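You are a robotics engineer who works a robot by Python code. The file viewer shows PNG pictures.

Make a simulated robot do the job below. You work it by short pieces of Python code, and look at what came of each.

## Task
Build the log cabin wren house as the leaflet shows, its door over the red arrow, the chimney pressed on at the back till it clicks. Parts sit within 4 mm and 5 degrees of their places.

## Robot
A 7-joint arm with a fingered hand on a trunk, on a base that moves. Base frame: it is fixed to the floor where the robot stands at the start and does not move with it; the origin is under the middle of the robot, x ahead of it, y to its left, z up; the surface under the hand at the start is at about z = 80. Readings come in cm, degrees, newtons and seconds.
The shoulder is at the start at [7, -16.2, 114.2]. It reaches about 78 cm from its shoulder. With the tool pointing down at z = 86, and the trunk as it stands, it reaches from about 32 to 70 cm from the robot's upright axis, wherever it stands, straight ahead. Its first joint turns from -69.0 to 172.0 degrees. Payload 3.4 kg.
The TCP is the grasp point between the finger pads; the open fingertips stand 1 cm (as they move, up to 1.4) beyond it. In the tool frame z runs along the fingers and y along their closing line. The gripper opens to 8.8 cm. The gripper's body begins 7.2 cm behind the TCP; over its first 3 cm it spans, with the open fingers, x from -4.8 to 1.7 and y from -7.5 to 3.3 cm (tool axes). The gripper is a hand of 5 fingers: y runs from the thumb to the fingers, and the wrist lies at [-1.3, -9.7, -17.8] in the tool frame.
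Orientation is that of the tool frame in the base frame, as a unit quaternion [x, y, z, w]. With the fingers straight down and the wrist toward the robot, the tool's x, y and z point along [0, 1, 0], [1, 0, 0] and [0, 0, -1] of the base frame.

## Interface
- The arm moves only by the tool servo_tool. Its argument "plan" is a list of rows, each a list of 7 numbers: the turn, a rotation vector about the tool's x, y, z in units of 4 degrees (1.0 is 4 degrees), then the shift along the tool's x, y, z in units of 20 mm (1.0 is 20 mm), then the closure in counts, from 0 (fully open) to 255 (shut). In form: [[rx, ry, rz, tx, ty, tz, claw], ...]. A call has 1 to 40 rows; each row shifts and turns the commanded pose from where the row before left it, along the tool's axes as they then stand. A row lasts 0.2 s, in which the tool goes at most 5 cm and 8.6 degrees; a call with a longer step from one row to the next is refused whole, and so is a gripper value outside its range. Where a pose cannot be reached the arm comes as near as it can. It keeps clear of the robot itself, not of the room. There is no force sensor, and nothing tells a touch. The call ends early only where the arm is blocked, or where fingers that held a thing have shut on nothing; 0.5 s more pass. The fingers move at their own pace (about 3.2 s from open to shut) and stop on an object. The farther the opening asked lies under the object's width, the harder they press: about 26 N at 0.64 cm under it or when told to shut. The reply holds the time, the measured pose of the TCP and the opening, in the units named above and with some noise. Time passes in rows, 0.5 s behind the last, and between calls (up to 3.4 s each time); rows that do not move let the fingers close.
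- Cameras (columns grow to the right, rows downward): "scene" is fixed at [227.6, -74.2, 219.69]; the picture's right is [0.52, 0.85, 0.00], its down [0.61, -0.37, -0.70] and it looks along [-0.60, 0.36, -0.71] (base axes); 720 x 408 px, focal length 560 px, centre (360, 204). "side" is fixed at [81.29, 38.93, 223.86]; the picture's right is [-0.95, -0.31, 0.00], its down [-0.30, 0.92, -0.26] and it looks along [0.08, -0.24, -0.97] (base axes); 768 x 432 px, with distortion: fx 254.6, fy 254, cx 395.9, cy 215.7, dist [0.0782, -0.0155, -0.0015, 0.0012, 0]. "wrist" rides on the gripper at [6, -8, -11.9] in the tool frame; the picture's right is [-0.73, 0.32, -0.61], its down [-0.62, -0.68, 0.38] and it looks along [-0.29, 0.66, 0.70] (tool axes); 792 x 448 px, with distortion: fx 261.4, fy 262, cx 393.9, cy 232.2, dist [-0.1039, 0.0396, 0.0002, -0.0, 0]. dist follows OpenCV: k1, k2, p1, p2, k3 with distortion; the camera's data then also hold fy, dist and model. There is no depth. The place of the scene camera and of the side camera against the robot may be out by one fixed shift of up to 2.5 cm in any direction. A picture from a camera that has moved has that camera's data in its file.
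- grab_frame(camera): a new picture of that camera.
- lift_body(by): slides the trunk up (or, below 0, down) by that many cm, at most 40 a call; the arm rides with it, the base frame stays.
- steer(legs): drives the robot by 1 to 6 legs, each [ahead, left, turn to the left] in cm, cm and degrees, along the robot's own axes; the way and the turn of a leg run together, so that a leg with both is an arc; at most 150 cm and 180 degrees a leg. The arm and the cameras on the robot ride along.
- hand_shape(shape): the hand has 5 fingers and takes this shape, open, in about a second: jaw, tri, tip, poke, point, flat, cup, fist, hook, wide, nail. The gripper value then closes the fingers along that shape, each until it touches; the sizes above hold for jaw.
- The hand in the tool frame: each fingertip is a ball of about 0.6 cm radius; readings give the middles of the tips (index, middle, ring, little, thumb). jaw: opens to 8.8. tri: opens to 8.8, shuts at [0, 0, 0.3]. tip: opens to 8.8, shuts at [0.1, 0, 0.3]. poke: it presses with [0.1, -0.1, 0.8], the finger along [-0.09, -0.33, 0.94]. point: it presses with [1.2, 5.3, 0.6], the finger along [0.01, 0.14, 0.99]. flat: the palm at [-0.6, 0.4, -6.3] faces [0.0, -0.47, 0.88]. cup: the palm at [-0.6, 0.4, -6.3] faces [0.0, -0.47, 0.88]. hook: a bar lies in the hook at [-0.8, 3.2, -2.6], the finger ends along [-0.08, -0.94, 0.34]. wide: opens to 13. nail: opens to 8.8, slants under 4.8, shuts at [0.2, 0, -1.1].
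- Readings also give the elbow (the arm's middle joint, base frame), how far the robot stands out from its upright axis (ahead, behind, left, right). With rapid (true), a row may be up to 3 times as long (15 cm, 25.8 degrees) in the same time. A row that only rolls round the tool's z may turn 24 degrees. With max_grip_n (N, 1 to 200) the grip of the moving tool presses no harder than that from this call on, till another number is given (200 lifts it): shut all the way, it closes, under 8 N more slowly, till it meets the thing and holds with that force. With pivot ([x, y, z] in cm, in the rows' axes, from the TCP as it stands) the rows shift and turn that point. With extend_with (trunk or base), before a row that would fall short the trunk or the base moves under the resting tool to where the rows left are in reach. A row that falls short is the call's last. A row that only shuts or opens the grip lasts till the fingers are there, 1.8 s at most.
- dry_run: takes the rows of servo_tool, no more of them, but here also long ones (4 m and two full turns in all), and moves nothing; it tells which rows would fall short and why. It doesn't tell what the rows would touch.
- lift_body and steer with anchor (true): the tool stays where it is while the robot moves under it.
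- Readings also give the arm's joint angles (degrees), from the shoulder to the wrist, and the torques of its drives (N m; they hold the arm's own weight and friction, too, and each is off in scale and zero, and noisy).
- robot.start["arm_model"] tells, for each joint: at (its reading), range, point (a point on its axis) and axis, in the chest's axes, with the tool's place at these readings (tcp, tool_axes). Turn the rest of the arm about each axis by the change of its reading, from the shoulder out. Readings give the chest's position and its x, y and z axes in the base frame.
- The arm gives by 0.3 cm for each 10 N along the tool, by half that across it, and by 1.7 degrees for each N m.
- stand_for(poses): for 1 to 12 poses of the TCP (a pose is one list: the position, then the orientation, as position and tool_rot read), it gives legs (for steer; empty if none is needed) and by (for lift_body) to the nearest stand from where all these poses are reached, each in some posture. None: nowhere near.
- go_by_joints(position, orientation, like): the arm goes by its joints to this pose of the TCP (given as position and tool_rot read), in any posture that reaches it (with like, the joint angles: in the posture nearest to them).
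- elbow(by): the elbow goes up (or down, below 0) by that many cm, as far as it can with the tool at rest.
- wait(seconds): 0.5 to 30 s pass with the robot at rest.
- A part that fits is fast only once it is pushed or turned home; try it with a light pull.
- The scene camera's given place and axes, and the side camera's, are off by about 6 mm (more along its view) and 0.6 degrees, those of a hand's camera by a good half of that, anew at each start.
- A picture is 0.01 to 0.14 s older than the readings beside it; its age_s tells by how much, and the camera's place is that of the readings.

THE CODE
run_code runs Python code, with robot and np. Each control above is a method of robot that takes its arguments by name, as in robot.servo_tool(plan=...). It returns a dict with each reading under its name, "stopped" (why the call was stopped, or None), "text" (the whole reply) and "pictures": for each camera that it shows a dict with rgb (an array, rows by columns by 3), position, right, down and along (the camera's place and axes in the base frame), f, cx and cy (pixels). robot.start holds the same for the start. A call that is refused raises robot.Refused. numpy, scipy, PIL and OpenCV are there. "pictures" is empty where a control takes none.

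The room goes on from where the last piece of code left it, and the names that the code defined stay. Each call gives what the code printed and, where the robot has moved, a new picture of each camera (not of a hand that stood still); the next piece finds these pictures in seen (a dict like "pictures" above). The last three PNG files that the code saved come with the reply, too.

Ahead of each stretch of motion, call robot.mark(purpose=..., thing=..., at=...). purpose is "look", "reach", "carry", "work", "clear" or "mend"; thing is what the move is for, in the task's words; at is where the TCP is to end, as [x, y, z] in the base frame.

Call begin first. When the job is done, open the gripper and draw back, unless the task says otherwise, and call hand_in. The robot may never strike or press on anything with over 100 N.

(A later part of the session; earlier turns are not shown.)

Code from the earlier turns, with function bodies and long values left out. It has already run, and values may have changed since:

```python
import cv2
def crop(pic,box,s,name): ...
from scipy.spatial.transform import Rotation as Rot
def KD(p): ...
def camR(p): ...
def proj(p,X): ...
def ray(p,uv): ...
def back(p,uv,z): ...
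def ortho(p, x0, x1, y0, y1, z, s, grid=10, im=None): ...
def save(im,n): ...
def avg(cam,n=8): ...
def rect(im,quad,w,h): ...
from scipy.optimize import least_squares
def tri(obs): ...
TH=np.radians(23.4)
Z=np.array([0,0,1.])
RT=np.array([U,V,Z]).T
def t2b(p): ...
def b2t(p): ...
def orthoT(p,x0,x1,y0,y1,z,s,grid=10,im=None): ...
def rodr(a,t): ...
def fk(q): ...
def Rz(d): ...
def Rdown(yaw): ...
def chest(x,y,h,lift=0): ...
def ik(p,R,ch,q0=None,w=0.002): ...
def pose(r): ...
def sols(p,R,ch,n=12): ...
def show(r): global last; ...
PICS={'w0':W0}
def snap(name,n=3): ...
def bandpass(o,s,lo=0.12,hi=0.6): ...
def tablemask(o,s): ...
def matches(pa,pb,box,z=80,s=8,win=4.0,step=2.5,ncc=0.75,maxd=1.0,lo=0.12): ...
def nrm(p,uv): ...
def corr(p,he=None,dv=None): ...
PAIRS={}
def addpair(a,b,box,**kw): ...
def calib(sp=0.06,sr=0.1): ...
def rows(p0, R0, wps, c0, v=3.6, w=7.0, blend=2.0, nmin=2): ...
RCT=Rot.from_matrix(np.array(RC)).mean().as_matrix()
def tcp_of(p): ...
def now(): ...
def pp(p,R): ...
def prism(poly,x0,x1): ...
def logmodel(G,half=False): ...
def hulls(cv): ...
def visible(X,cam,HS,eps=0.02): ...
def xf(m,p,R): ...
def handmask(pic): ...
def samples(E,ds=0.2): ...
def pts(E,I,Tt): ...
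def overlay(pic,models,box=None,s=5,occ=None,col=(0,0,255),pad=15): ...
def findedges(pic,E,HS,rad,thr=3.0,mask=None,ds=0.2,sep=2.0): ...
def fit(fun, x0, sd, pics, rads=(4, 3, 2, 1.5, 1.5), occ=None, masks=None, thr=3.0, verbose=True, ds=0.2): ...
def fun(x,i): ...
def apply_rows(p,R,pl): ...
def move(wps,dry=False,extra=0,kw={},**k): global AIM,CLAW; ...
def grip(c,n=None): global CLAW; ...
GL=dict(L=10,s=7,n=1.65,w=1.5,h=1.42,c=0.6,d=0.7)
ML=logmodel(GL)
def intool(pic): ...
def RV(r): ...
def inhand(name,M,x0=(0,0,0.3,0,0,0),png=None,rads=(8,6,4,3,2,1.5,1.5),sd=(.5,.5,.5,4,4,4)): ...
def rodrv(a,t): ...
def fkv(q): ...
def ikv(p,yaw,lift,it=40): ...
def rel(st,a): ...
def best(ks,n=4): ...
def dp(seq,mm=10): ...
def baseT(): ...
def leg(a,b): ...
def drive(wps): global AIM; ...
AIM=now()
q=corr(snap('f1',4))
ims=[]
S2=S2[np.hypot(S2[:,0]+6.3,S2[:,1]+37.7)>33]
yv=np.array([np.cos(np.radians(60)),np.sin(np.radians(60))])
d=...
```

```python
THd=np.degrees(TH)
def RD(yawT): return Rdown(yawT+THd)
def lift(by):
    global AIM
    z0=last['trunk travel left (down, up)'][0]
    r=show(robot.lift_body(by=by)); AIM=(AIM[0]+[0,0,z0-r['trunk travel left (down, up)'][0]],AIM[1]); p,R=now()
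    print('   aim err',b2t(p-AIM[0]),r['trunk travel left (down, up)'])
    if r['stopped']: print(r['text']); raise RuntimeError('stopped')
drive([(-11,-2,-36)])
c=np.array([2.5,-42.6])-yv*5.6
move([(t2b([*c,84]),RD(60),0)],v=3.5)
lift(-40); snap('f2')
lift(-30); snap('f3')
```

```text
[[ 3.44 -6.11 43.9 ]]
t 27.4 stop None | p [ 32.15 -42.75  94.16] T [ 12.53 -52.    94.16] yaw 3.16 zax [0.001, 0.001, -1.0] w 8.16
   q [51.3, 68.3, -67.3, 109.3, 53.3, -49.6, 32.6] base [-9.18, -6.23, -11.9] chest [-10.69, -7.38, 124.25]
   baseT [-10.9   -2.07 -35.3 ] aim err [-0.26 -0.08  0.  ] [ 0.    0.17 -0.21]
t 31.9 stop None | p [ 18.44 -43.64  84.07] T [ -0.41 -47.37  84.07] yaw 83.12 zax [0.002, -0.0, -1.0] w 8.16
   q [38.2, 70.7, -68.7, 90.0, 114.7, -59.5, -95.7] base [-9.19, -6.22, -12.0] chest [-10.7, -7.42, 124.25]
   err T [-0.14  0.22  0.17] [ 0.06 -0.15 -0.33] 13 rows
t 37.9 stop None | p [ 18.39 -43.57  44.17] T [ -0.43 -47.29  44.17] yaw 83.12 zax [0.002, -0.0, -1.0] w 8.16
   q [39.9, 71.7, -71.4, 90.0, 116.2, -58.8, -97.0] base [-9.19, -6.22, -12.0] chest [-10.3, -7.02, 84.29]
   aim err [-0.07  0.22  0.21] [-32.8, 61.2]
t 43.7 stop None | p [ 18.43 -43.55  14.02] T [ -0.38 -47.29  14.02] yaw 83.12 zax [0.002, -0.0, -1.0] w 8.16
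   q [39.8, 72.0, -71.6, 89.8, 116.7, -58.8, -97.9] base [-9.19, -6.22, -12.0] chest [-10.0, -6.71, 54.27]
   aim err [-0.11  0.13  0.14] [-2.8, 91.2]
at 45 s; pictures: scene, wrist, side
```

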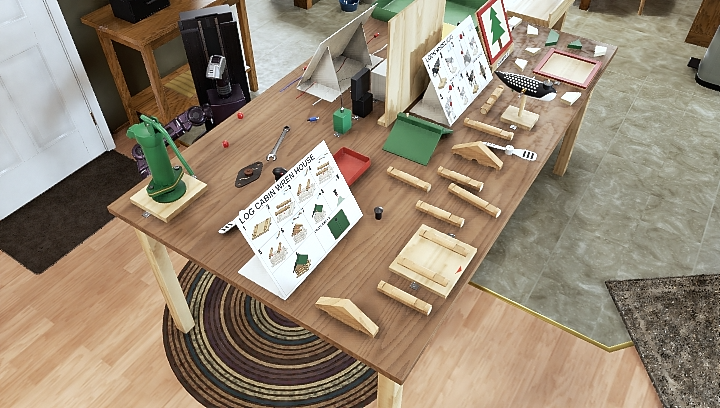

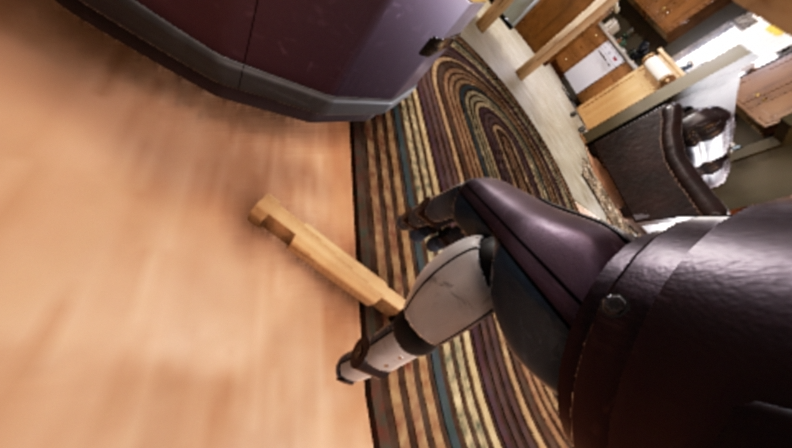

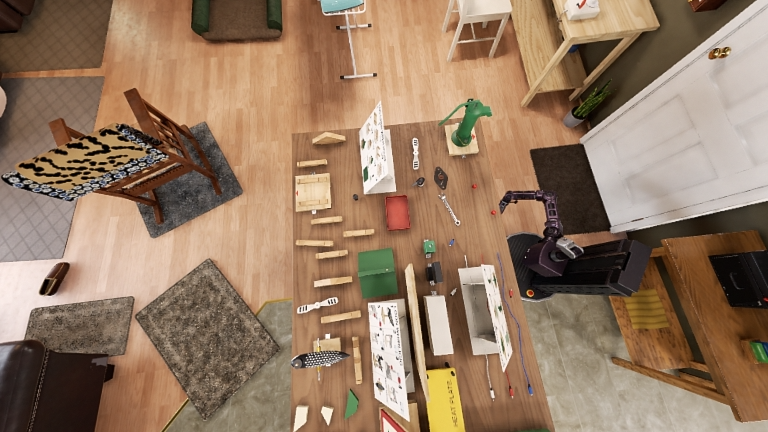

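```python
def logmodel(G,half=False):
    L,s,n,w,h,c,d=[G[k] for k in 'L s n w h c d'.split()]; fl=G.get('fl',0)
    octa=[(w,d),(w-c,h),(-w+c,h),(-w,d),(-w,-d),(-w+c,-h),(w-c,-h),(w,-d)]
    core=[(w,d),(-w,d),(-w,-d),(w,-d)]
    if half: octa=octa[:4]+[(-w,0),(w,0)]; core=core[:2]+[(-w,0),(w,0)]
    segs=[((-L,0),(-s-n,-1)),((-s+n,1),(s-n,-1)),((s+n,1),(L,0))]
    def P(e,y,z): return [e[0]+e[1]*fl*(abs(z)==h),y,z]
    cv=[np.array([P(e,y,z) for e in sg for y,z in octa]) for sg in segs]+[prism(core,-L,L)]
    E=[[[-L,y,z],[L,y,z]] for y,z in core]
    for a,b in segs:
        for y,z in octa:
            if abs(z)==h: E.append([P(a,y,z),P(b,y,z)])
        for e in (a,b):
            for i in range(len(octa)):
                p,q=octa[i],octa[(i+1)%len(octa)]
                if e[1] and (p[0]==q[0] or (half and p[1]==0 and q[1]==0)): continue
                E.append([P(e,*p),P(e,*q)])
            if e[1]:
                for z in ((d,) if half else (d,-d)): E.append([P(e,-w,z),P(e,w,z)])
    return np.array(E,float),cv
HE,ZT,DV=calib()
keys='s n w h c d fl'.split(); GL['fl']=0.0
pics=[intool(PICS['h3']),intool(PICS['h5']),corr(PICS['h2b']),corr(PICS['w0']),corr(PICS['f3'])]
F=np.diag([1,-1,-1.])
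P0=[(np.array([-.06,-.1,.27]),F),(np.array([-.06,-.13,.25]),RV([.6,-.6,.4])@F),(t2b([33.2,-56.67,81.2]),Rz(116.5)),(t2b([33.1,-56.8,81.2]),Rz(116.5)),(t2b([2.5,-42.6,1.5]),Rz(-30+THd)@RV([90,0,0]))]
x=fit(lambda x,i: xf(ML,P0[4][0]+x[:3],P0[4][1]@RV(x[3:])),np.zeros(6),[1,1,.3,2,2,2],[pics[4]],rads=(8,6,4,3,2,1.5))
P0[4]=(P0[4][0]+x[:3],P0[4][1]@RV(x[3:]))
def fun(x,i):
    G=dict(zip(keys,x[:7]),L=10); d=x[7+6*i:13+6*i]
    return xf(logmodel(G),P0[i][0]+d[:3],P0[i][1]@RV(d[3:]))
x=fit(fun,[GL[k] for k in keys]+[0]*30,[.2]*7+[.3,.3,.3,1,1,1]*5,pics,rads=(3,2,2,1.5,1.5))
d=x[31:37]; print(b2t(P0[4][0]+d[:3]),RT.T@P0[4][1]@RV(d[3:]))
save(overlay(pics[4],[fun(x,4)]),'a.png'); save(overlay(pics[1],[fun(x,1)]),'b.png'); crop(PICS['f3'],(240,185,420,330),7,'c.png')
```

```text
he [-0.14 -0.02  0.07  0.31  0.06  0.2 ] z 79.80 sd [0.15 0.11 0.17 0.28 0.26 0.29 0.34] rms 0.76
fit [0.162, 0.406, 0.138, 2.53, -0.94, 2.687] 
  sd [0.015, 0.029, 0.052, 0.349, 0.364, 0.686] n [349] rms 0.40
fit [6.98, 1.543, 1.481, 1.422, 0.662, 0.72, 0.124, -0.043, -0.007, 0.004, -0.598, 0.158, 0.2, -0.042, -0.005, -0.0, -0.773, 0.289, -0.094, 0.004, -0.023, 0.077, -1.01, 0.376, -0.126, 0.039, -0.201, -0.107, 1.111, 0.451, 0.104, -0.005, -0.012, 0.079, -0.218, -0.132, 0.327] 
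  sd [0.006, 0.005, 0.005, 0.008, 0.011, 0.007, 0.007, 0.007, 0.008, 0.013, 0.291, 0.104, 0.065, 0.007, 0.008, 0.012, 0.304, 0.105, 0.065, 0.009, 0.009, 0.021, 0.335, 0.178, 0.082, 0.028, 0.093, 0.09, 0.624, 0.214, 0.084, 0.012, 0.029, 0.052, 0.363, 0.267, 0.52] n [349, 341, 421, 435, 348] rms 0.36
[  2.8  -42.3    1.72] [[ 0.85 -0.07 -0.51]
 [-0.52 -0.01 -0.86]
 [ 0.05  1.   -0.04]]
at 45 s; pictures: a.png, b.png, c.png
```

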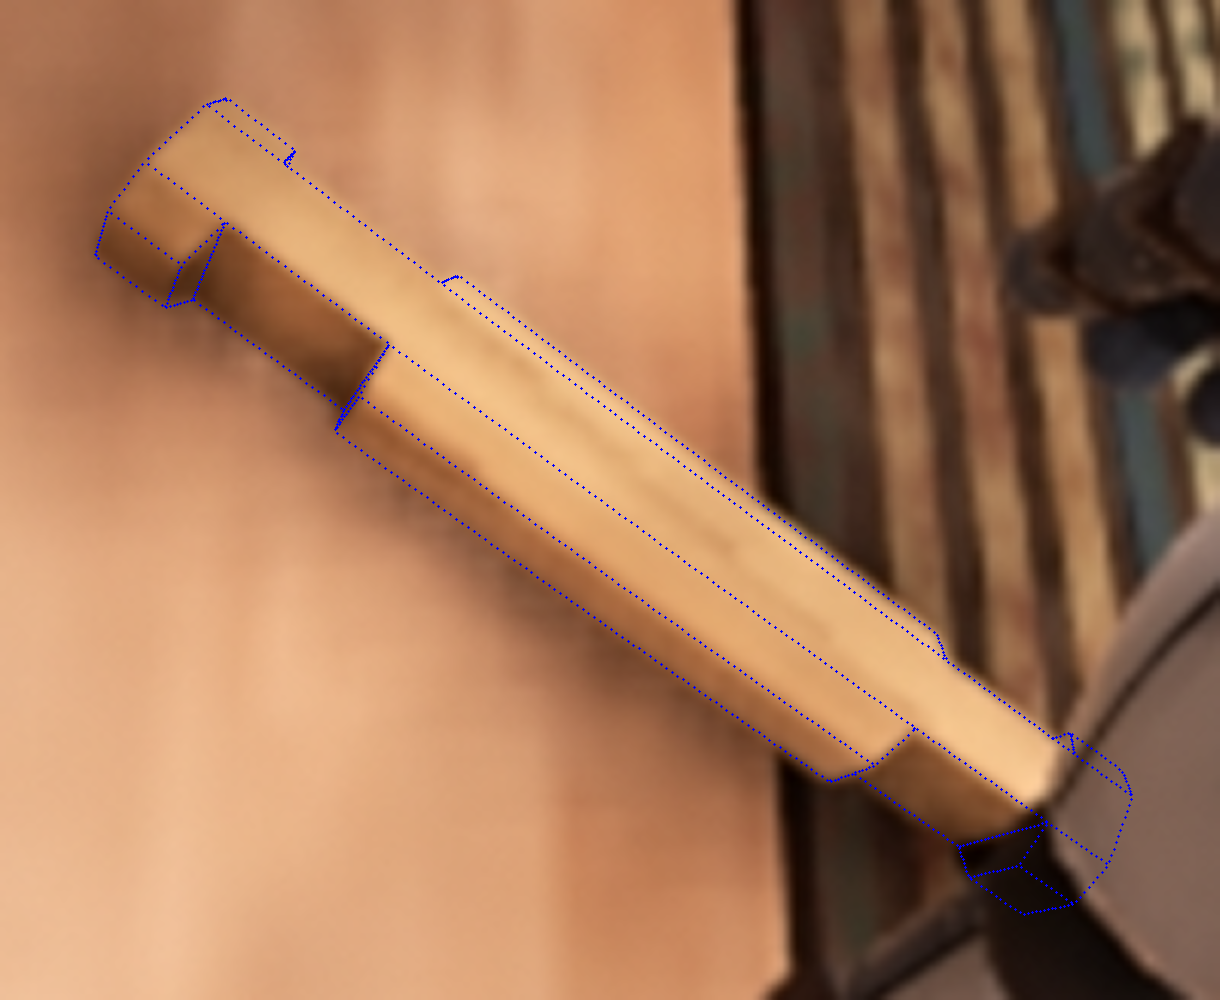

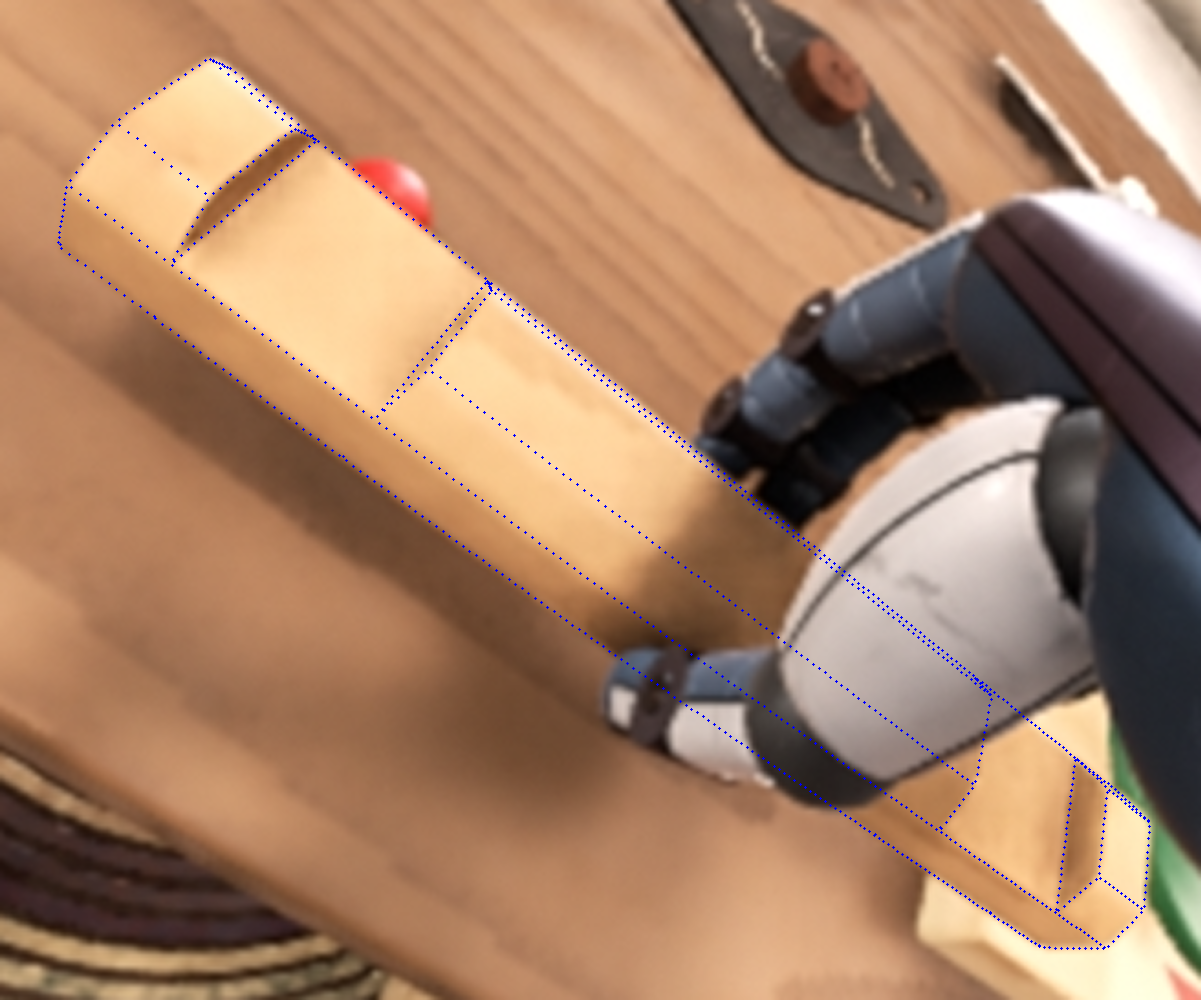

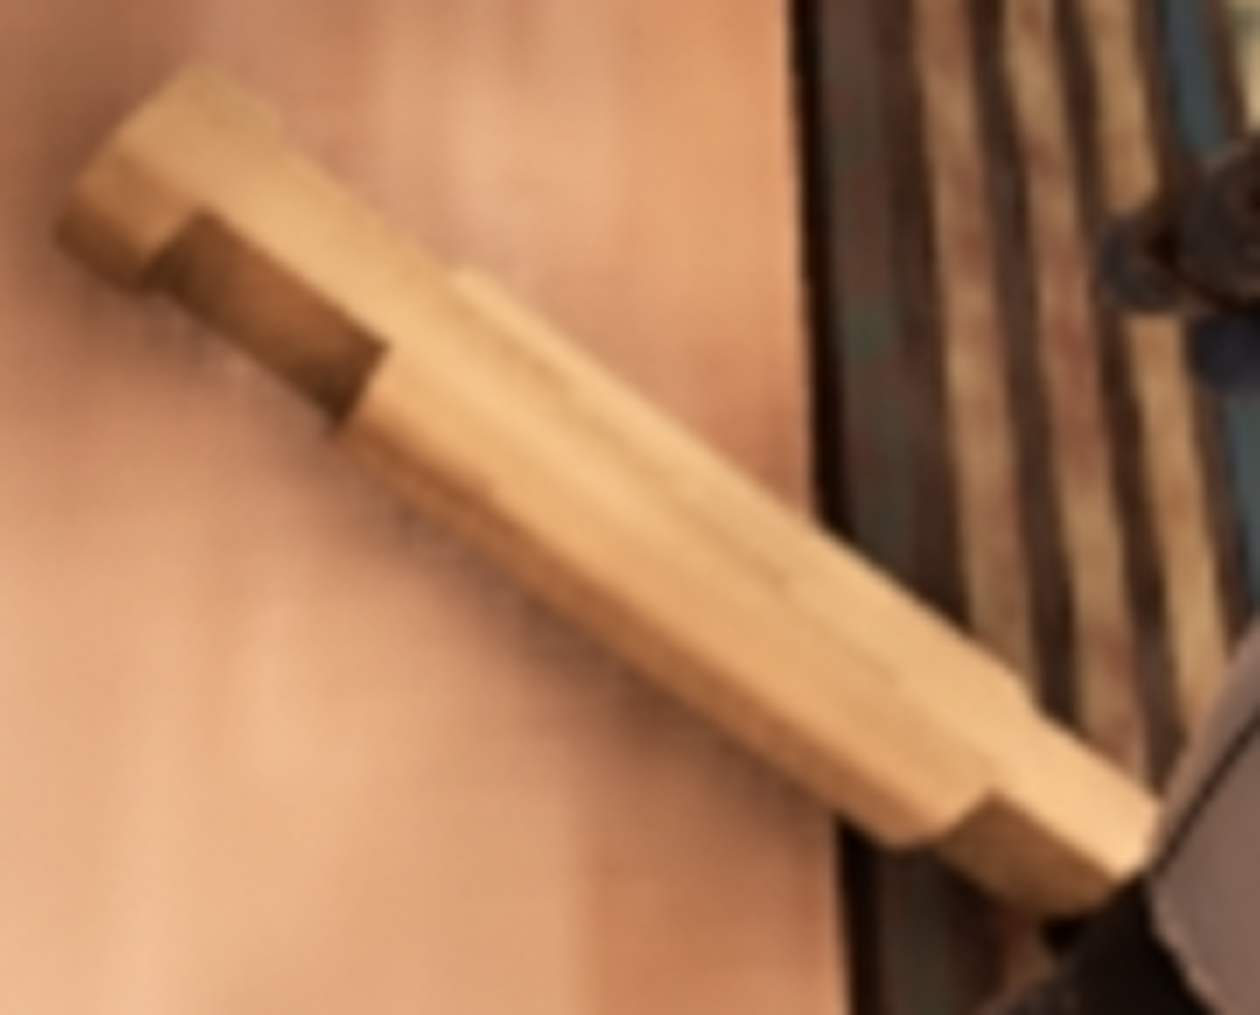

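```python
GL=dict(L=10,s=7,n=1.55,w=1.49,h=1.42,c=0.66,d=0.71,fl=0.13); ML=logmodel(GL)
print(last['fingertips'])
pL=P0[4][0]+d[:3]; RL=P0[4][1]@RV(d[3:])
def frame_along(ax):   # tool axes with x along ax, z as near down as it goes
    x=ax/np.linalg.norm(ax); y=np.cross(-Z,x); y/=np.linalg.norm(y); return np.c_[x,y,np.cross(x,y)]
Rr=frame_along(-RL[:,0]); tipm=np.array(last['fingertips'][1])
move([(pL+Rr@(np.array([1.5,-0.55,-2.1-1.5])-tipm),Rr,0)],v=2.5)
q=corr(snap('f4',4))
x=fit(lambda x,i: xf(ML,pL+x[:3],RL@RV(x[3:])),np.zeros(6),[1,1,.5,2,2,2],[q],rads=(5,4,3,2,1.5))
pL=pL+x[:3]; RL=RL@RV(x[3:]); print(b2t(pL),RT.T@RL); save(overlay(q,[xf(ML,pL,RL)]),'a.png'); print(last['fingertips'],last['joint torques'])
```

```text
[[0.54, 4.99, 0.23], [-0.91, 5.01, 0.32], [-2.31, 5.09, -0.03], [-3.72, 4.84, -1.57], [0.01, -5.1, 0.1]]
t 49.4 stop None | p [ 15.91 -42.98   5.59] T [ -2.47 -45.76   5.59] yaw 82.19 zax [0.051, -0.014, -0.999] w 8.16
   q [28.2, 66.4, -71.6, 81.3, 119.3, -48.1, -110.6] base [-9.19, -6.22, -12.0] chest [-10.01, -6.7, 54.27]
   err T [-0.3   0.17  0.14] [-0.2  0.2  0. ] 5 rows
fit [-0.079, 0.179, -0.019, 0.212, 0.374, -0.451] 
  sd [0.02, 0.035, 0.044, 0.366, 0.194, 0.28] n [235] rms 0.38
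[  2.8  -42.11   1.7 ] [[ 0.86 -0.06 -0.51]
 [-0.51 -0.02 -0.86]
 [ 0.04  1.   -0.04]]
[[0.54, 4.99, 0.23], [-0.91, 5.01, 0.32], [-2.31, 5.09, -0.03], [-3.72, 4.84, -1.57], [0.01, -5.1, 0.1]] [5.91, 8.04, 3.85, 1.03, 0.39, -0.2, 0.02]
at 51 s; pictures: scene, wrist, side, a.png
```

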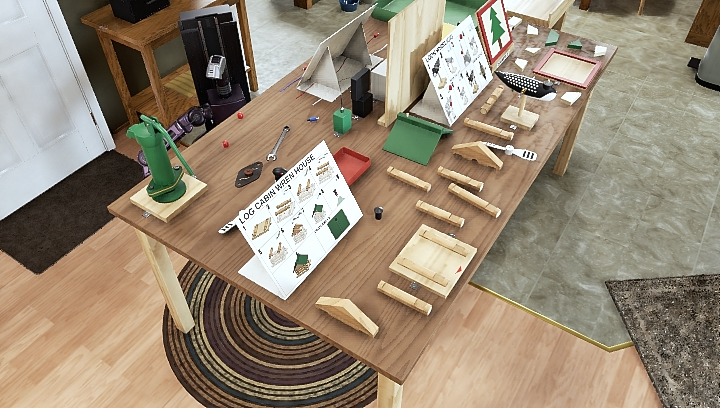

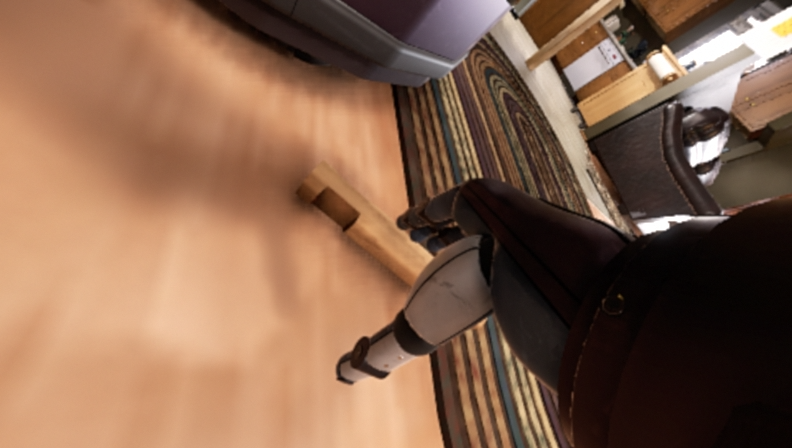

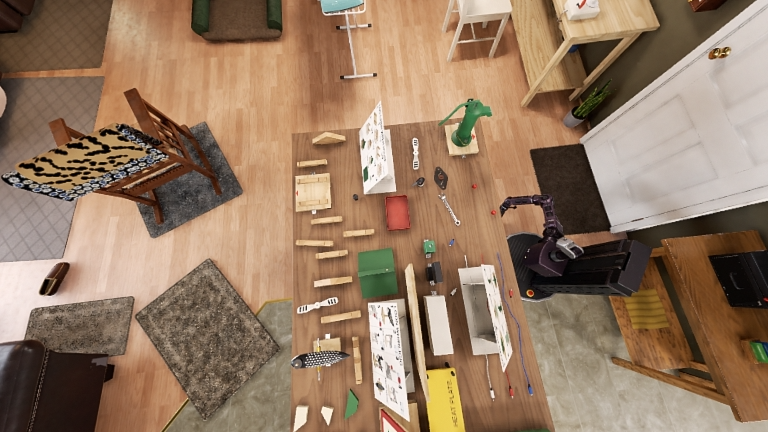

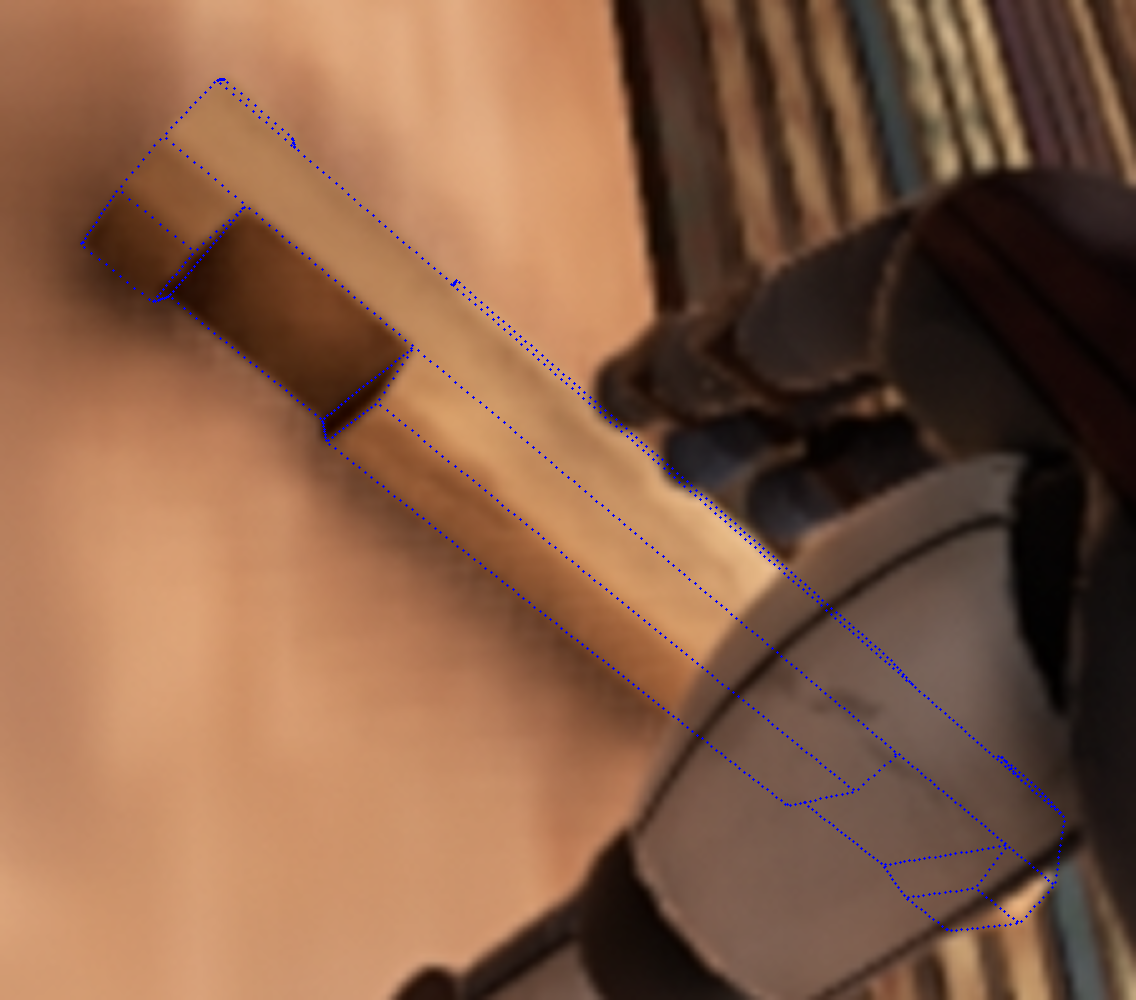

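```python
AIM=now()
Rr=frame_along(-RL[:,0])
def rollpose(y,z): return pL+Rr@(np.array([1.5,y,-z])-tipm)   # ball centre, relative to the log's axis
move([(rollpose(-0.55,2.03),Rr,0)],v=0.6)
q=corr(snap('f5',4)); print(last['fingertips'],last['joint torques'])
x=fit(lambda x,i: xf(ML,pL+x[:3],RL@RV(x[3:])),np.zeros(6),[1,1,.5,2,2,2],[q],rads=(4,3,2,1.5))
```

```text
t 55.1 stop None | p [ 16.12 -42.74   4.05] T [ -2.18 -45.63   4.05] yaw 82.21 zax [0.046, 0.003, -0.999] w 8.19
   q [27.5, 63.3, -71.1, 76.9, 120.1, -49.1, -112.9] base [-9.19, -6.22, -12.0] chest [-10.02, -6.69, 54.28]
   err T [0.03 0.03 0.24] [ 0.3  -0.29 -0.34] 4 rows
[[0.54, 4.99, 0.23], [-0.92, 5.14, 0.28], [-2.31, 5.09, -0.03], [-3.72, 4.84, -1.57], [0.01, -5.1, 0.1]] [4.81, 7.27, 2.89, 0.56, 0.12, -0.02, -0.01]
fit [0.113, -0.057, -0.073, -1.224, -0.187, -0.117] 
  sd [0.017, 0.032, 0.042, 0.403, 0.188, 0.244] n [242] rms 0.35
at 55 s; pictures: scene, wrist, side
```

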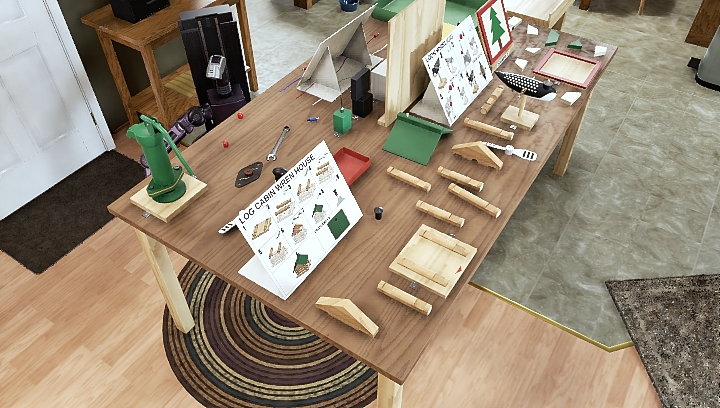

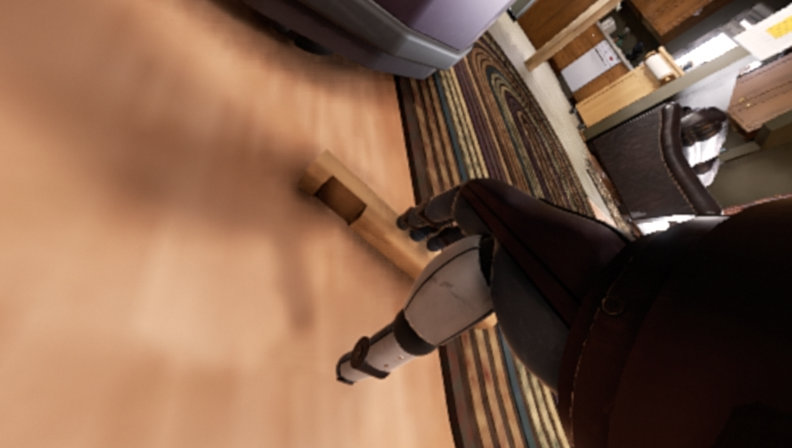

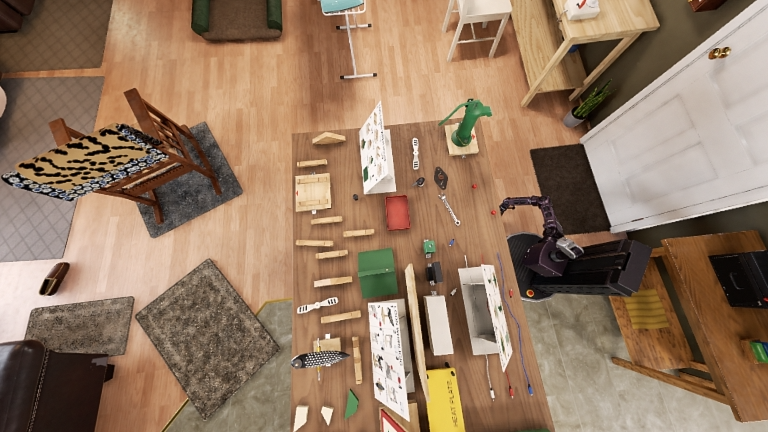

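```python
def rot2(v,a): a=np.radians(a); return np.array([v[0]*np.cos(a)+v[1]*np.sin(a),-v[0]*np.sin(a)+v[1]*np.cos(a)])
P1=np.array([.71,-1.49]); P2=np.array([1.42,-.83])
def world(v,th):
    if th<=43: return P1+rot2(v-P1,th)
    return P1+rot2(P2-P1,43)+rot2(v-P2,th)
def ball(th):
    te=min(th,np.degrees(0.25/0.6)); s=-0.46-0.6*np.radians(te)
    return world(np.array([s,1.49]),th)+rot2([0,0.6],te)
wps=[]
for th in range(6,79,6):
    b=ball(th)-ball(0); pre=np.interp(th,[0,12,54,74],[0,-0.05,-0.05,0.25])
    wps.append((rollpose(-0.55+b[0]+0.15*min(1,th/12),2.03+b[1]+pre),Rr,0))
print(b)
wps.append((rollpose(6.3,4.6),Rr,0,1.0))
move(wps,v=0.45,blend=0)
snap('f6',4); print(last['fingertips'])
```

```text
[ 4.21 -0.47]
t 59.1 stop None | p [ 17.06 -35.79   6.56] T [  1.44 -39.62   6.56] yaw 82.20 zax [0.048, -0.001, -0.999] w 8.24
   q [32.4, 64.7, -77.4, 93.9, 108.2, -40.7, -92.7] base [-9.19, -6.22, -12.0] chest [-10.1, -6.7, 54.22]
   err T [0.15 0.13 0.03] [ 0.1  -0.17 -0.24] 15 rows
[[0.54, 4.99, 0.23], [-0.99, 5.12, 0.39], [-2.31, 5.09, -0.03], [-3.72, 4.84, -1.57], [0.01, -5.1, 0.1]]
at 59 s; pictures: scene, wrist, side
```

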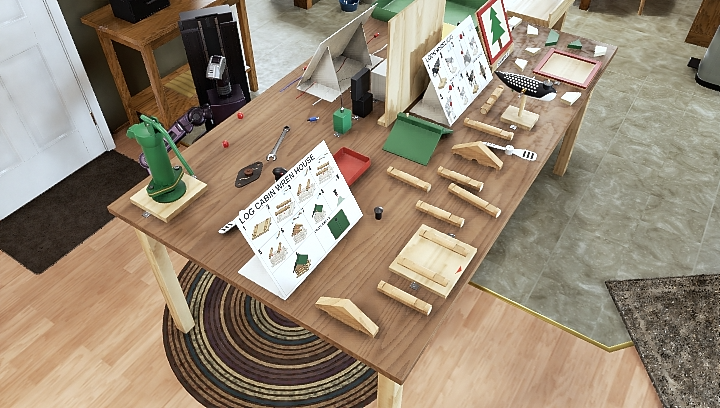

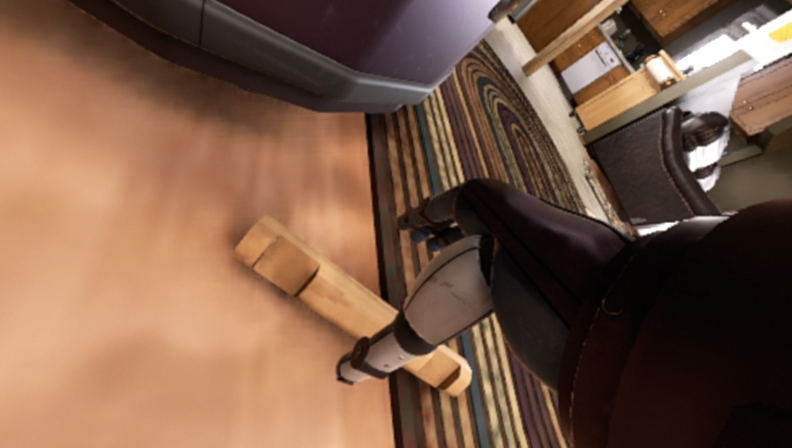

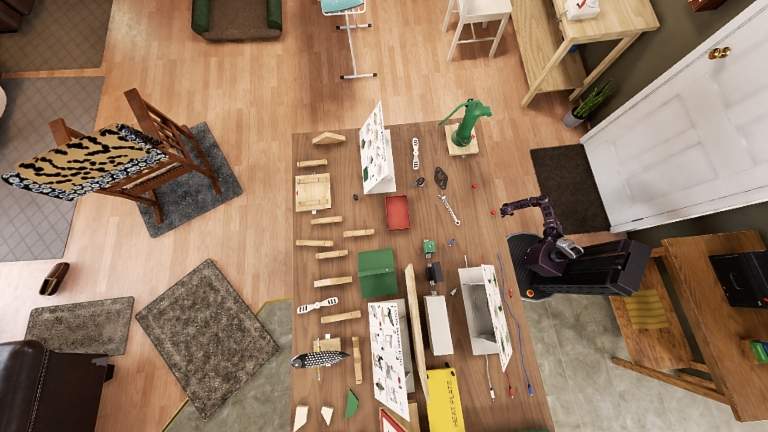

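```python
def calib(sp=0.06,sr=0.1,zp=(80.03,0.05)):
    names=sorted({n for k in PAIRS for n in k})
    def f(x):
        cams={n:corr(PICS[n],x[:6],x[7+6*i:13+6*i]) for i,n in enumerate(names)}
        out=[x[:3]/0.4,x[3:6]/0.35,[(x[6]-zp[0])/zp[1]],(x[7:].reshape(-1,6)/np.r_[[sr]*3,[sp]*3]).ravel()]
        for (a,b),(na,nb,L) in PAIRS.items():
            X=[]
            for n,k in ((na,a),(nb,b)):
                c=cams[k]; d=n@np.array([c['right'],c['down'],c['along']]); X.append(c['position']+d*((x[6]-c['position'][2])/d[:,2])[:,None])
            e=np.einsum('nij,nj->ni',L,b2t(X[0]-X[1])[:,:2]).ravel()
            out.append(np.sign(e)*np.sqrt(4*np.log1p(e*e/4)))
        return np.concatenate(out)
    x0=np.r_[HE,80,np.zeros(6*len(names))]
    s=least_squares(f,x0); C=np.linalg.inv(s.jac.T@s.jac)
    print('he',s.x[:6],'tool',RCT@s.x[3:6],'z %.2f'%s.x[6],'sd',np.sqrt(np.diag(C))[:7],'rms %.2f'%np.sqrt(np.mean(s.fun**2)))
    return s.x[:6],s.x[6],{n:s.x[7+6*i:13+6*i] for i,n in enumerate(names)}
HE,ZT,DV=calib()
def locate(name,M,p0,R0,png=None,rads=(8,6,4,3,2,1.5,1.5),sd=(1,1,.5,3,3,3),occ=None):
    q=corr(PICS[name])
    x=fit(lambda x,i: xf(M,p0+x[:3],R0@RV(x[3:])),np.zeros(6),sd,[q],rads=rads,occ=[occ] if occ else None)
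    p,R=p0+x[:3],R0@RV(x[3:]); print('   at T',b2t(p),'ypr',Rot.from_matrix(RT.T@R).as_euler('ZYX',degrees=True))
    if png: save(overlay(q,[xf(M,p,R)],occ=occ),png)
    return p,R
pL2,RL2=locate('f6',ML,pL+Rr[:,1]*2.5+[0,0,.2],Rr@F,'a.png')
```

```text
he [-0.14 -0.02  0.07  0.46 -0.04  0.07] tool [-0.33  0.22 -0.24] z 80.03 sd [0.15 0.11 0.17 0.18 0.22 0.22 0.05] rms 0.76
fit [-0.065, -0.156, 0.682, 11.524, -2.957, 0.583] 
  sd [0.015, 0.029, 0.045, 0.929, 0.282, 0.218] n [138] rms 0.59
   at T [  3.96 -40.07   2.58] ypr [149.53  -0.44  11.53]
at 59 s; pictures: a.png
```

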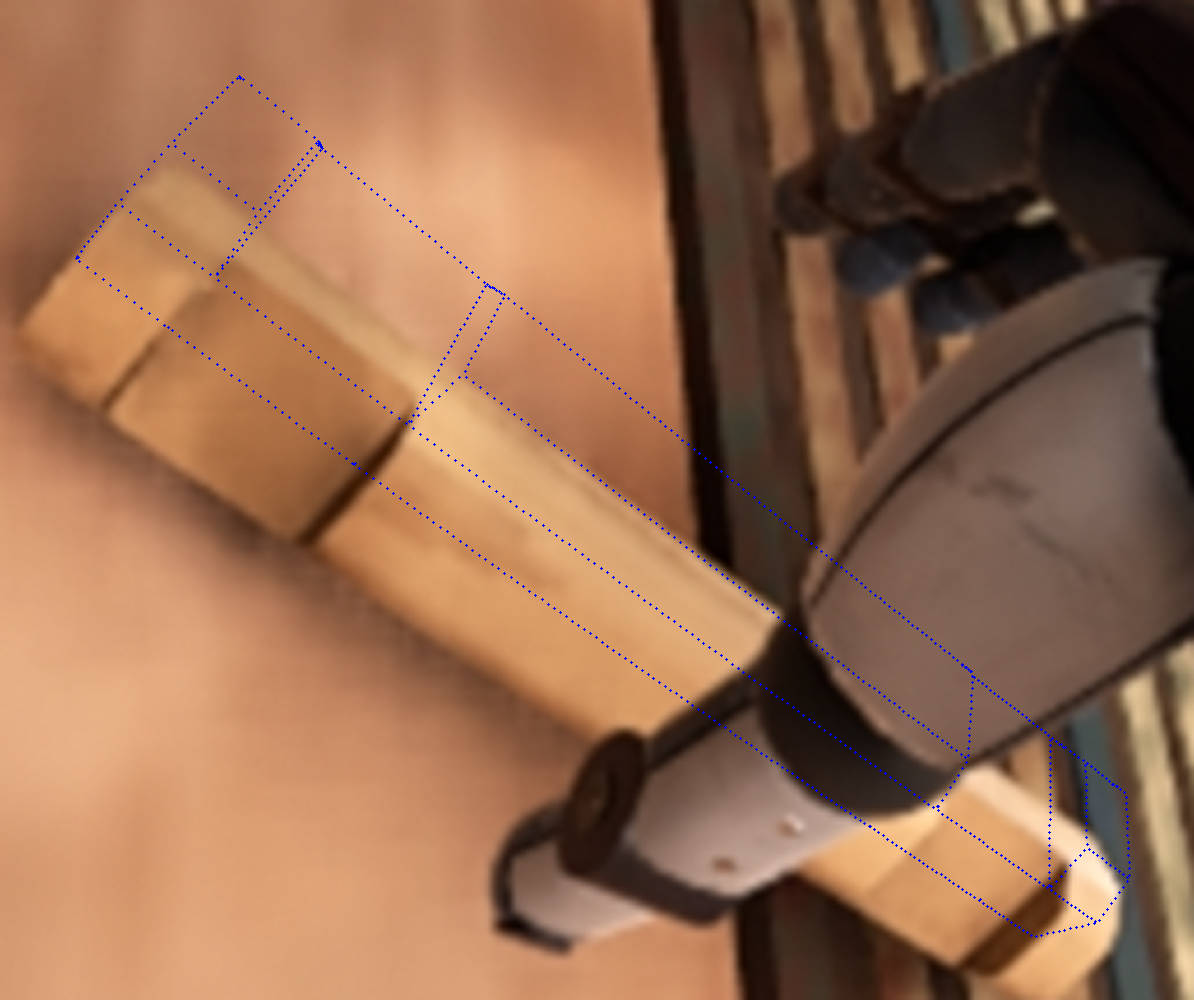

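```python
pL2,RL2=locate('f6',ML,pL+Rr[:,1]*1.25+[0,0,.3],Rr@F@RV([-47,0,0]),'a.png',sd=(1,1,.5,8,3,3))
```

```text
fit [0.035, -0.043, -0.07, -4.494, -0.101, -0.278] 
  sd [0.008, 0.009, 0.022, 0.377, 0.136, 0.076] n [367] rms 0.40
   at T [  3.45 -41.08   1.93] ypr [149.14   2.28 -51.5 ]
at 59 s; pictures: a.png
```

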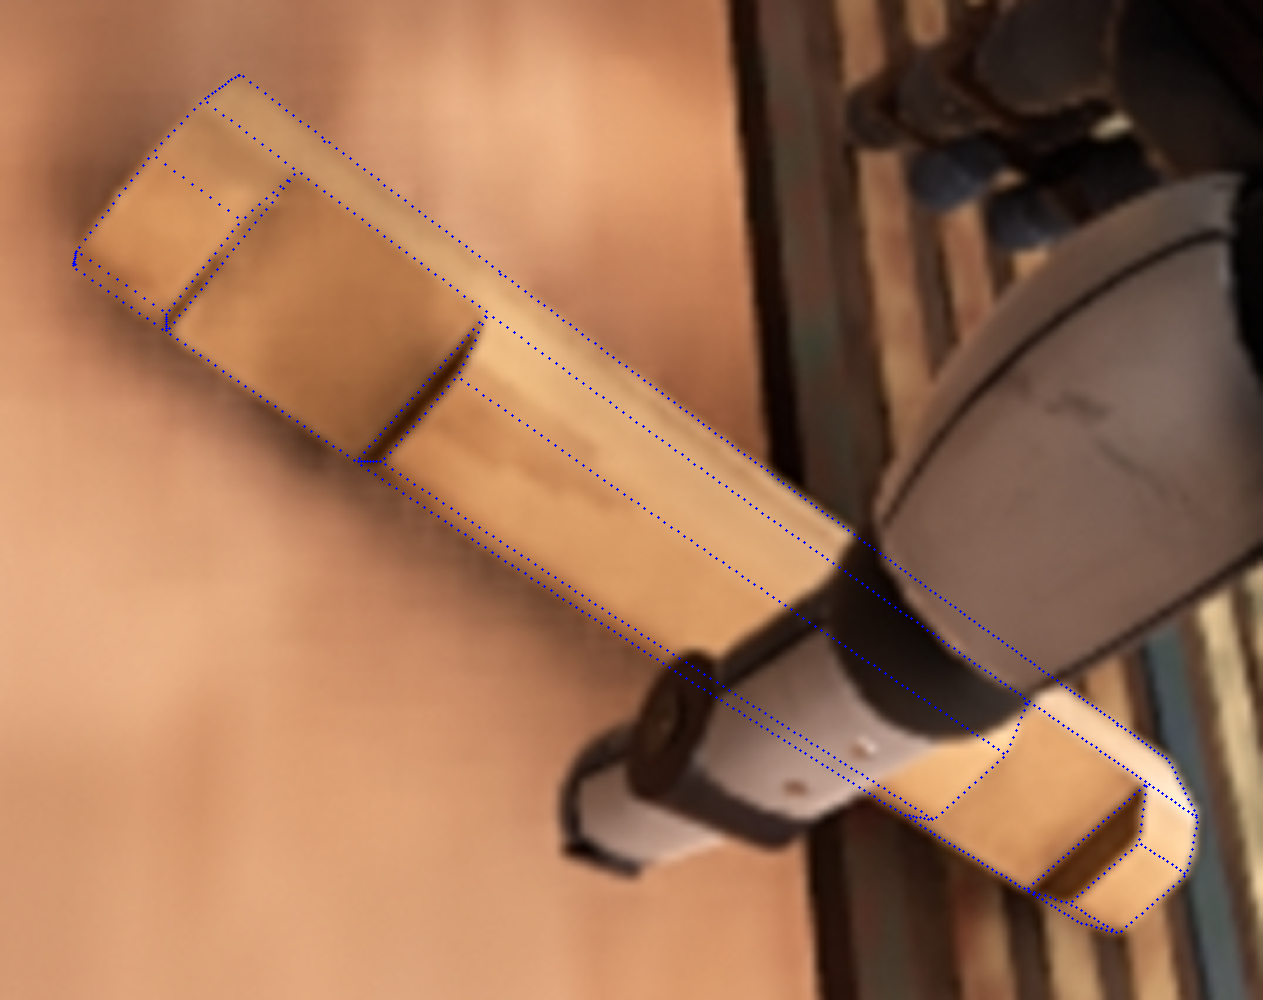

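```python
GL['c']=0.6; ML=logmodel(GL)
AIM=now(); pL=pL2; Rr=frame_along(RL2[:,0])
e0=rot2(np.array([-1.42,0.89]),38.5); piv=-e0; print(e0)
wps=[(rollpose(e0[0],3.6),Rr,0,2.5),(rollpose(e0[0]-0.05,e0[1]+0.6-0.3),Rr,0,0.7)]
for th in range(6,46,6):
    b=piv+rot2(e0-piv,th); wps.append((rollpose(b[0]+0.4*min(1,th/18),b[1]+0.6-0.38,),Rr,0))
wps.append((rollpose(b[0]+0.8,b[1]+0.6+0.1),Rr,0))
wps.append((rollpose(5.8,4.4),Rr,0,1.2))
move(wps,v=0.4,blend=0)
snap('f7',4); print(last['fingertips'])
pL2,RL2=locate('f7',ML,pL+Rr[:,1]*1.4,Rr@F,'a.png',sd=(1,1,.5,8,3,3))
```

```text
[-0.56  1.58]
t 63.2 stop None | p [ 17.03 -35.46   6.4 ] T [  1.55 -39.31   6.4 ] yaw 82.32 zax [0.036, -0.004, -0.999] w 7.95
   q [33.2, 64.4, -78.6, 94.4, 107.3, -40.5, -91.1] base [-9.19, -6.22, -12.0] chest [-10.1, -6.7, 54.25]
   err T [ 0.05 -0.19 -0.03] [ 0.18  0.05 -0.18] 18 rows
[[0.55, 4.87, 0.15], [-0.92, 4.99, 0.32], [-2.31, 5.09, -0.03], [-3.72, 4.84, -1.57], [0.01, -5.1, 0.1]]
fit [0.263, -0.099, -0.148, -1.315, 0.3, -0.204] 
  sd [0.011, 0.014, 0.027, 0.358, 0.167, 0.085] n [365] rms 0.38
   at T [  4.37 -40.08   1.78] ypr [148.93   2.57  -1.32]
at 65 s; pictures: scene, wrist, side, a.png
```

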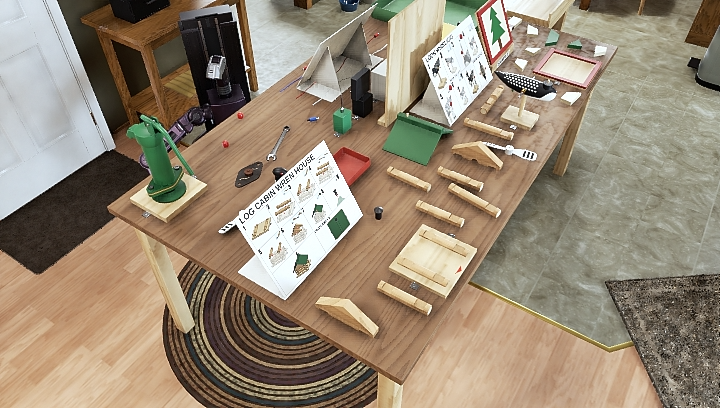

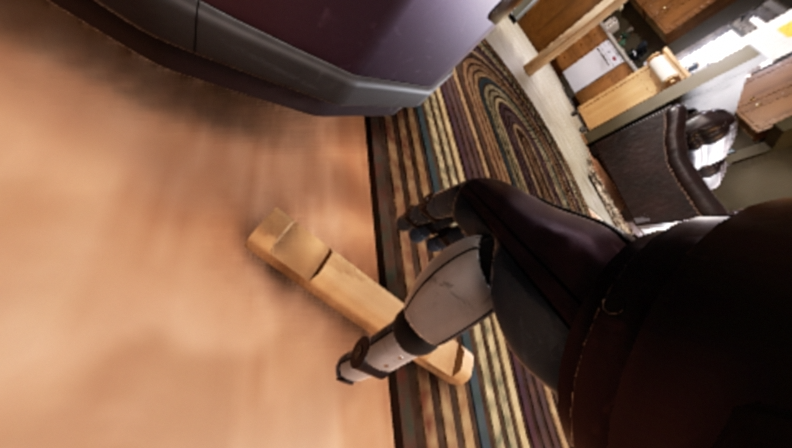

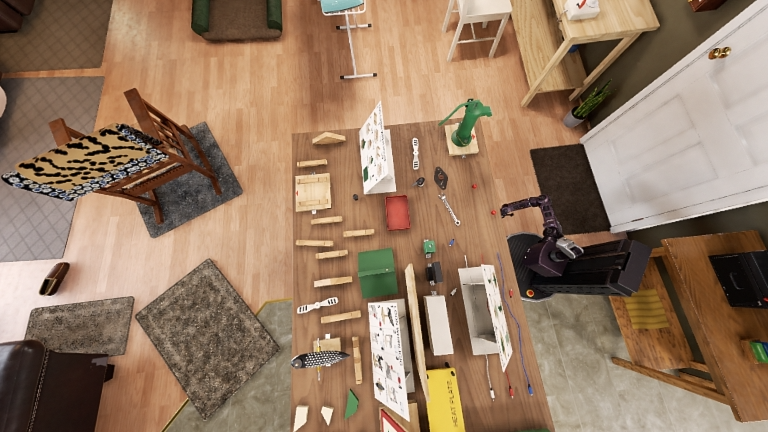

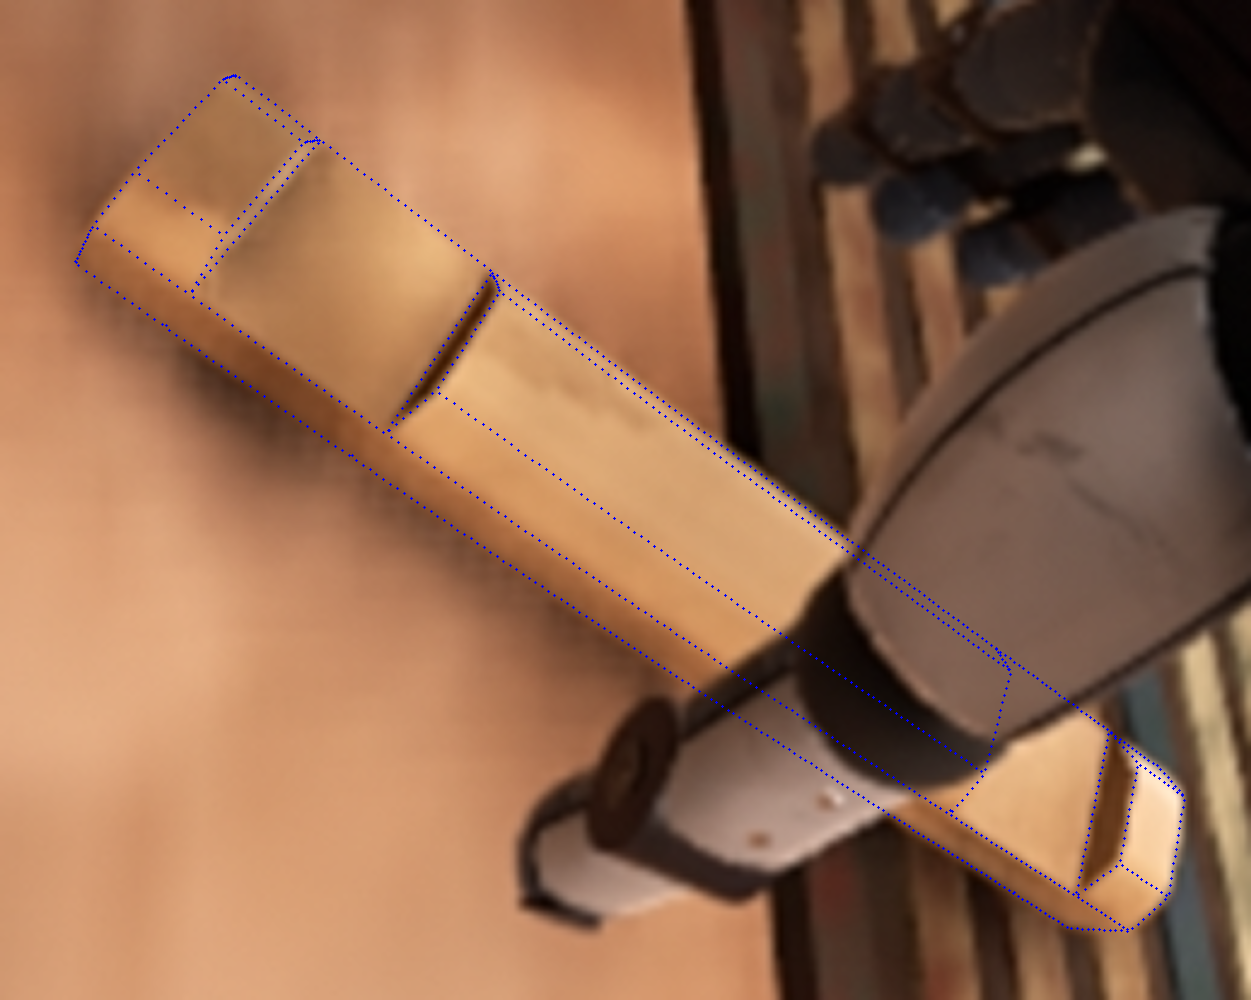

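```python
AIM=now(); Rr=frame_along(RL2[:,0]); g=pL2-Rr@[-0.4,0,0.25]
move([(g+[0,0,2.5],Rr,55),(g,Rr,95)],v=1.8,blend=1)
snap('f8'); inhand('f8',ML,x0=(-.4,0,.25,0,0,0))
grip(255,9); print(last['fingertips'])
snap('f9'); inhand('f9',ML,x0=(-.4,0,.25,0,0,0))
move([(g+[0,0,2.0],Rr,255)],v=1.0,extra=8); print(last['fingertips'])
snap('f10'); xh=inhand('f10',ML,x0=(-.4,0,.25,0,0,0),png='a.png')
```

```text
t 69.1 stop None | p [ 19.4  -34.92   1.91] T [  3.94 -39.75   1.91] yaw 82.20 zax [0.046, -0.003, -0.999] w 5.95
   q [31.3, 55.0, -76.7, 80.5, 109.7, -41.8, -98.5] base [-9.19, -6.22, -12.0] chest [-10.1, -6.69, 54.25]
   err T [-0.08  0.1  -0.05] [ 0.14 -0.01  0.02] 5 rows
fit [-0.398, 0.015, 0.15, -0.66, 0.163, -0.016] 
  sd [0.005, 0.011, 0.017, 0.32, 0.114, 0.07] n [329] rms 0.38
t 71.2 stop None | p [ 19.38 -34.93   1.93] T [  3.91 -39.75   1.93] yaw 82.20 zax [0.046, -0.005, -0.999] w 2.23
   q [31.3, 55.1, -76.8, 80.6, 109.6, -41.7, -98.4] base [-9.19, -6.22, -12.0] chest [-10.1, -6.69, 54.25]
   tips [[0.49, 1.91, 0.4], [-0.87, 1.69, 0.36]] [0.04, -2.02, 0.31]
[[0.49, 1.91, 0.4], [-0.87, 1.69, 0.36], [-2.34, 1.72, 0.04], [-3.6, 1.43, -0.97], [0.04, -2.02, 0.31]]
fit [-0.37, -0.311, 0.227, -0.478, -0.2, 1.319] 
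  sd [0.009, 0.017, 0.027, 0.471, 0.198, 0.118] n [231] rms 0.58
t 73.7 stop None | p [ 19.37 -35.06   4.11] T [  3.85 -39.87   4.11] yaw 82.20 zax [0.046, -0.005, -0.999] w 2.25
   q [32.6, 57.8, -76.8, 85.6, 107.8, -42.0, -94.4] base [-9.19, -6.22, -12.0] chest [-10.09, -6.7, 54.25]
   err T [-0.23  0.14 -0.06] [-0.07 -0.08  0.01] 12 rows
[[0.42, 1.69, 0.47], [-0.87, 1.69, 0.36], [-2.34, 1.72, 0.04], [-3.6, 1.29, -1.11], [0.03, -2.11, 0.35]]
fit [-0.429, -0.012, 0.153, -0.094, 0.314, 3.092] 
  sd [0.005, 0.01, 0.015, 0.37, 0.112, 0.075] n [307] rms 0.37
at 74 s; pictures: scene, wrist, side, a.png
```

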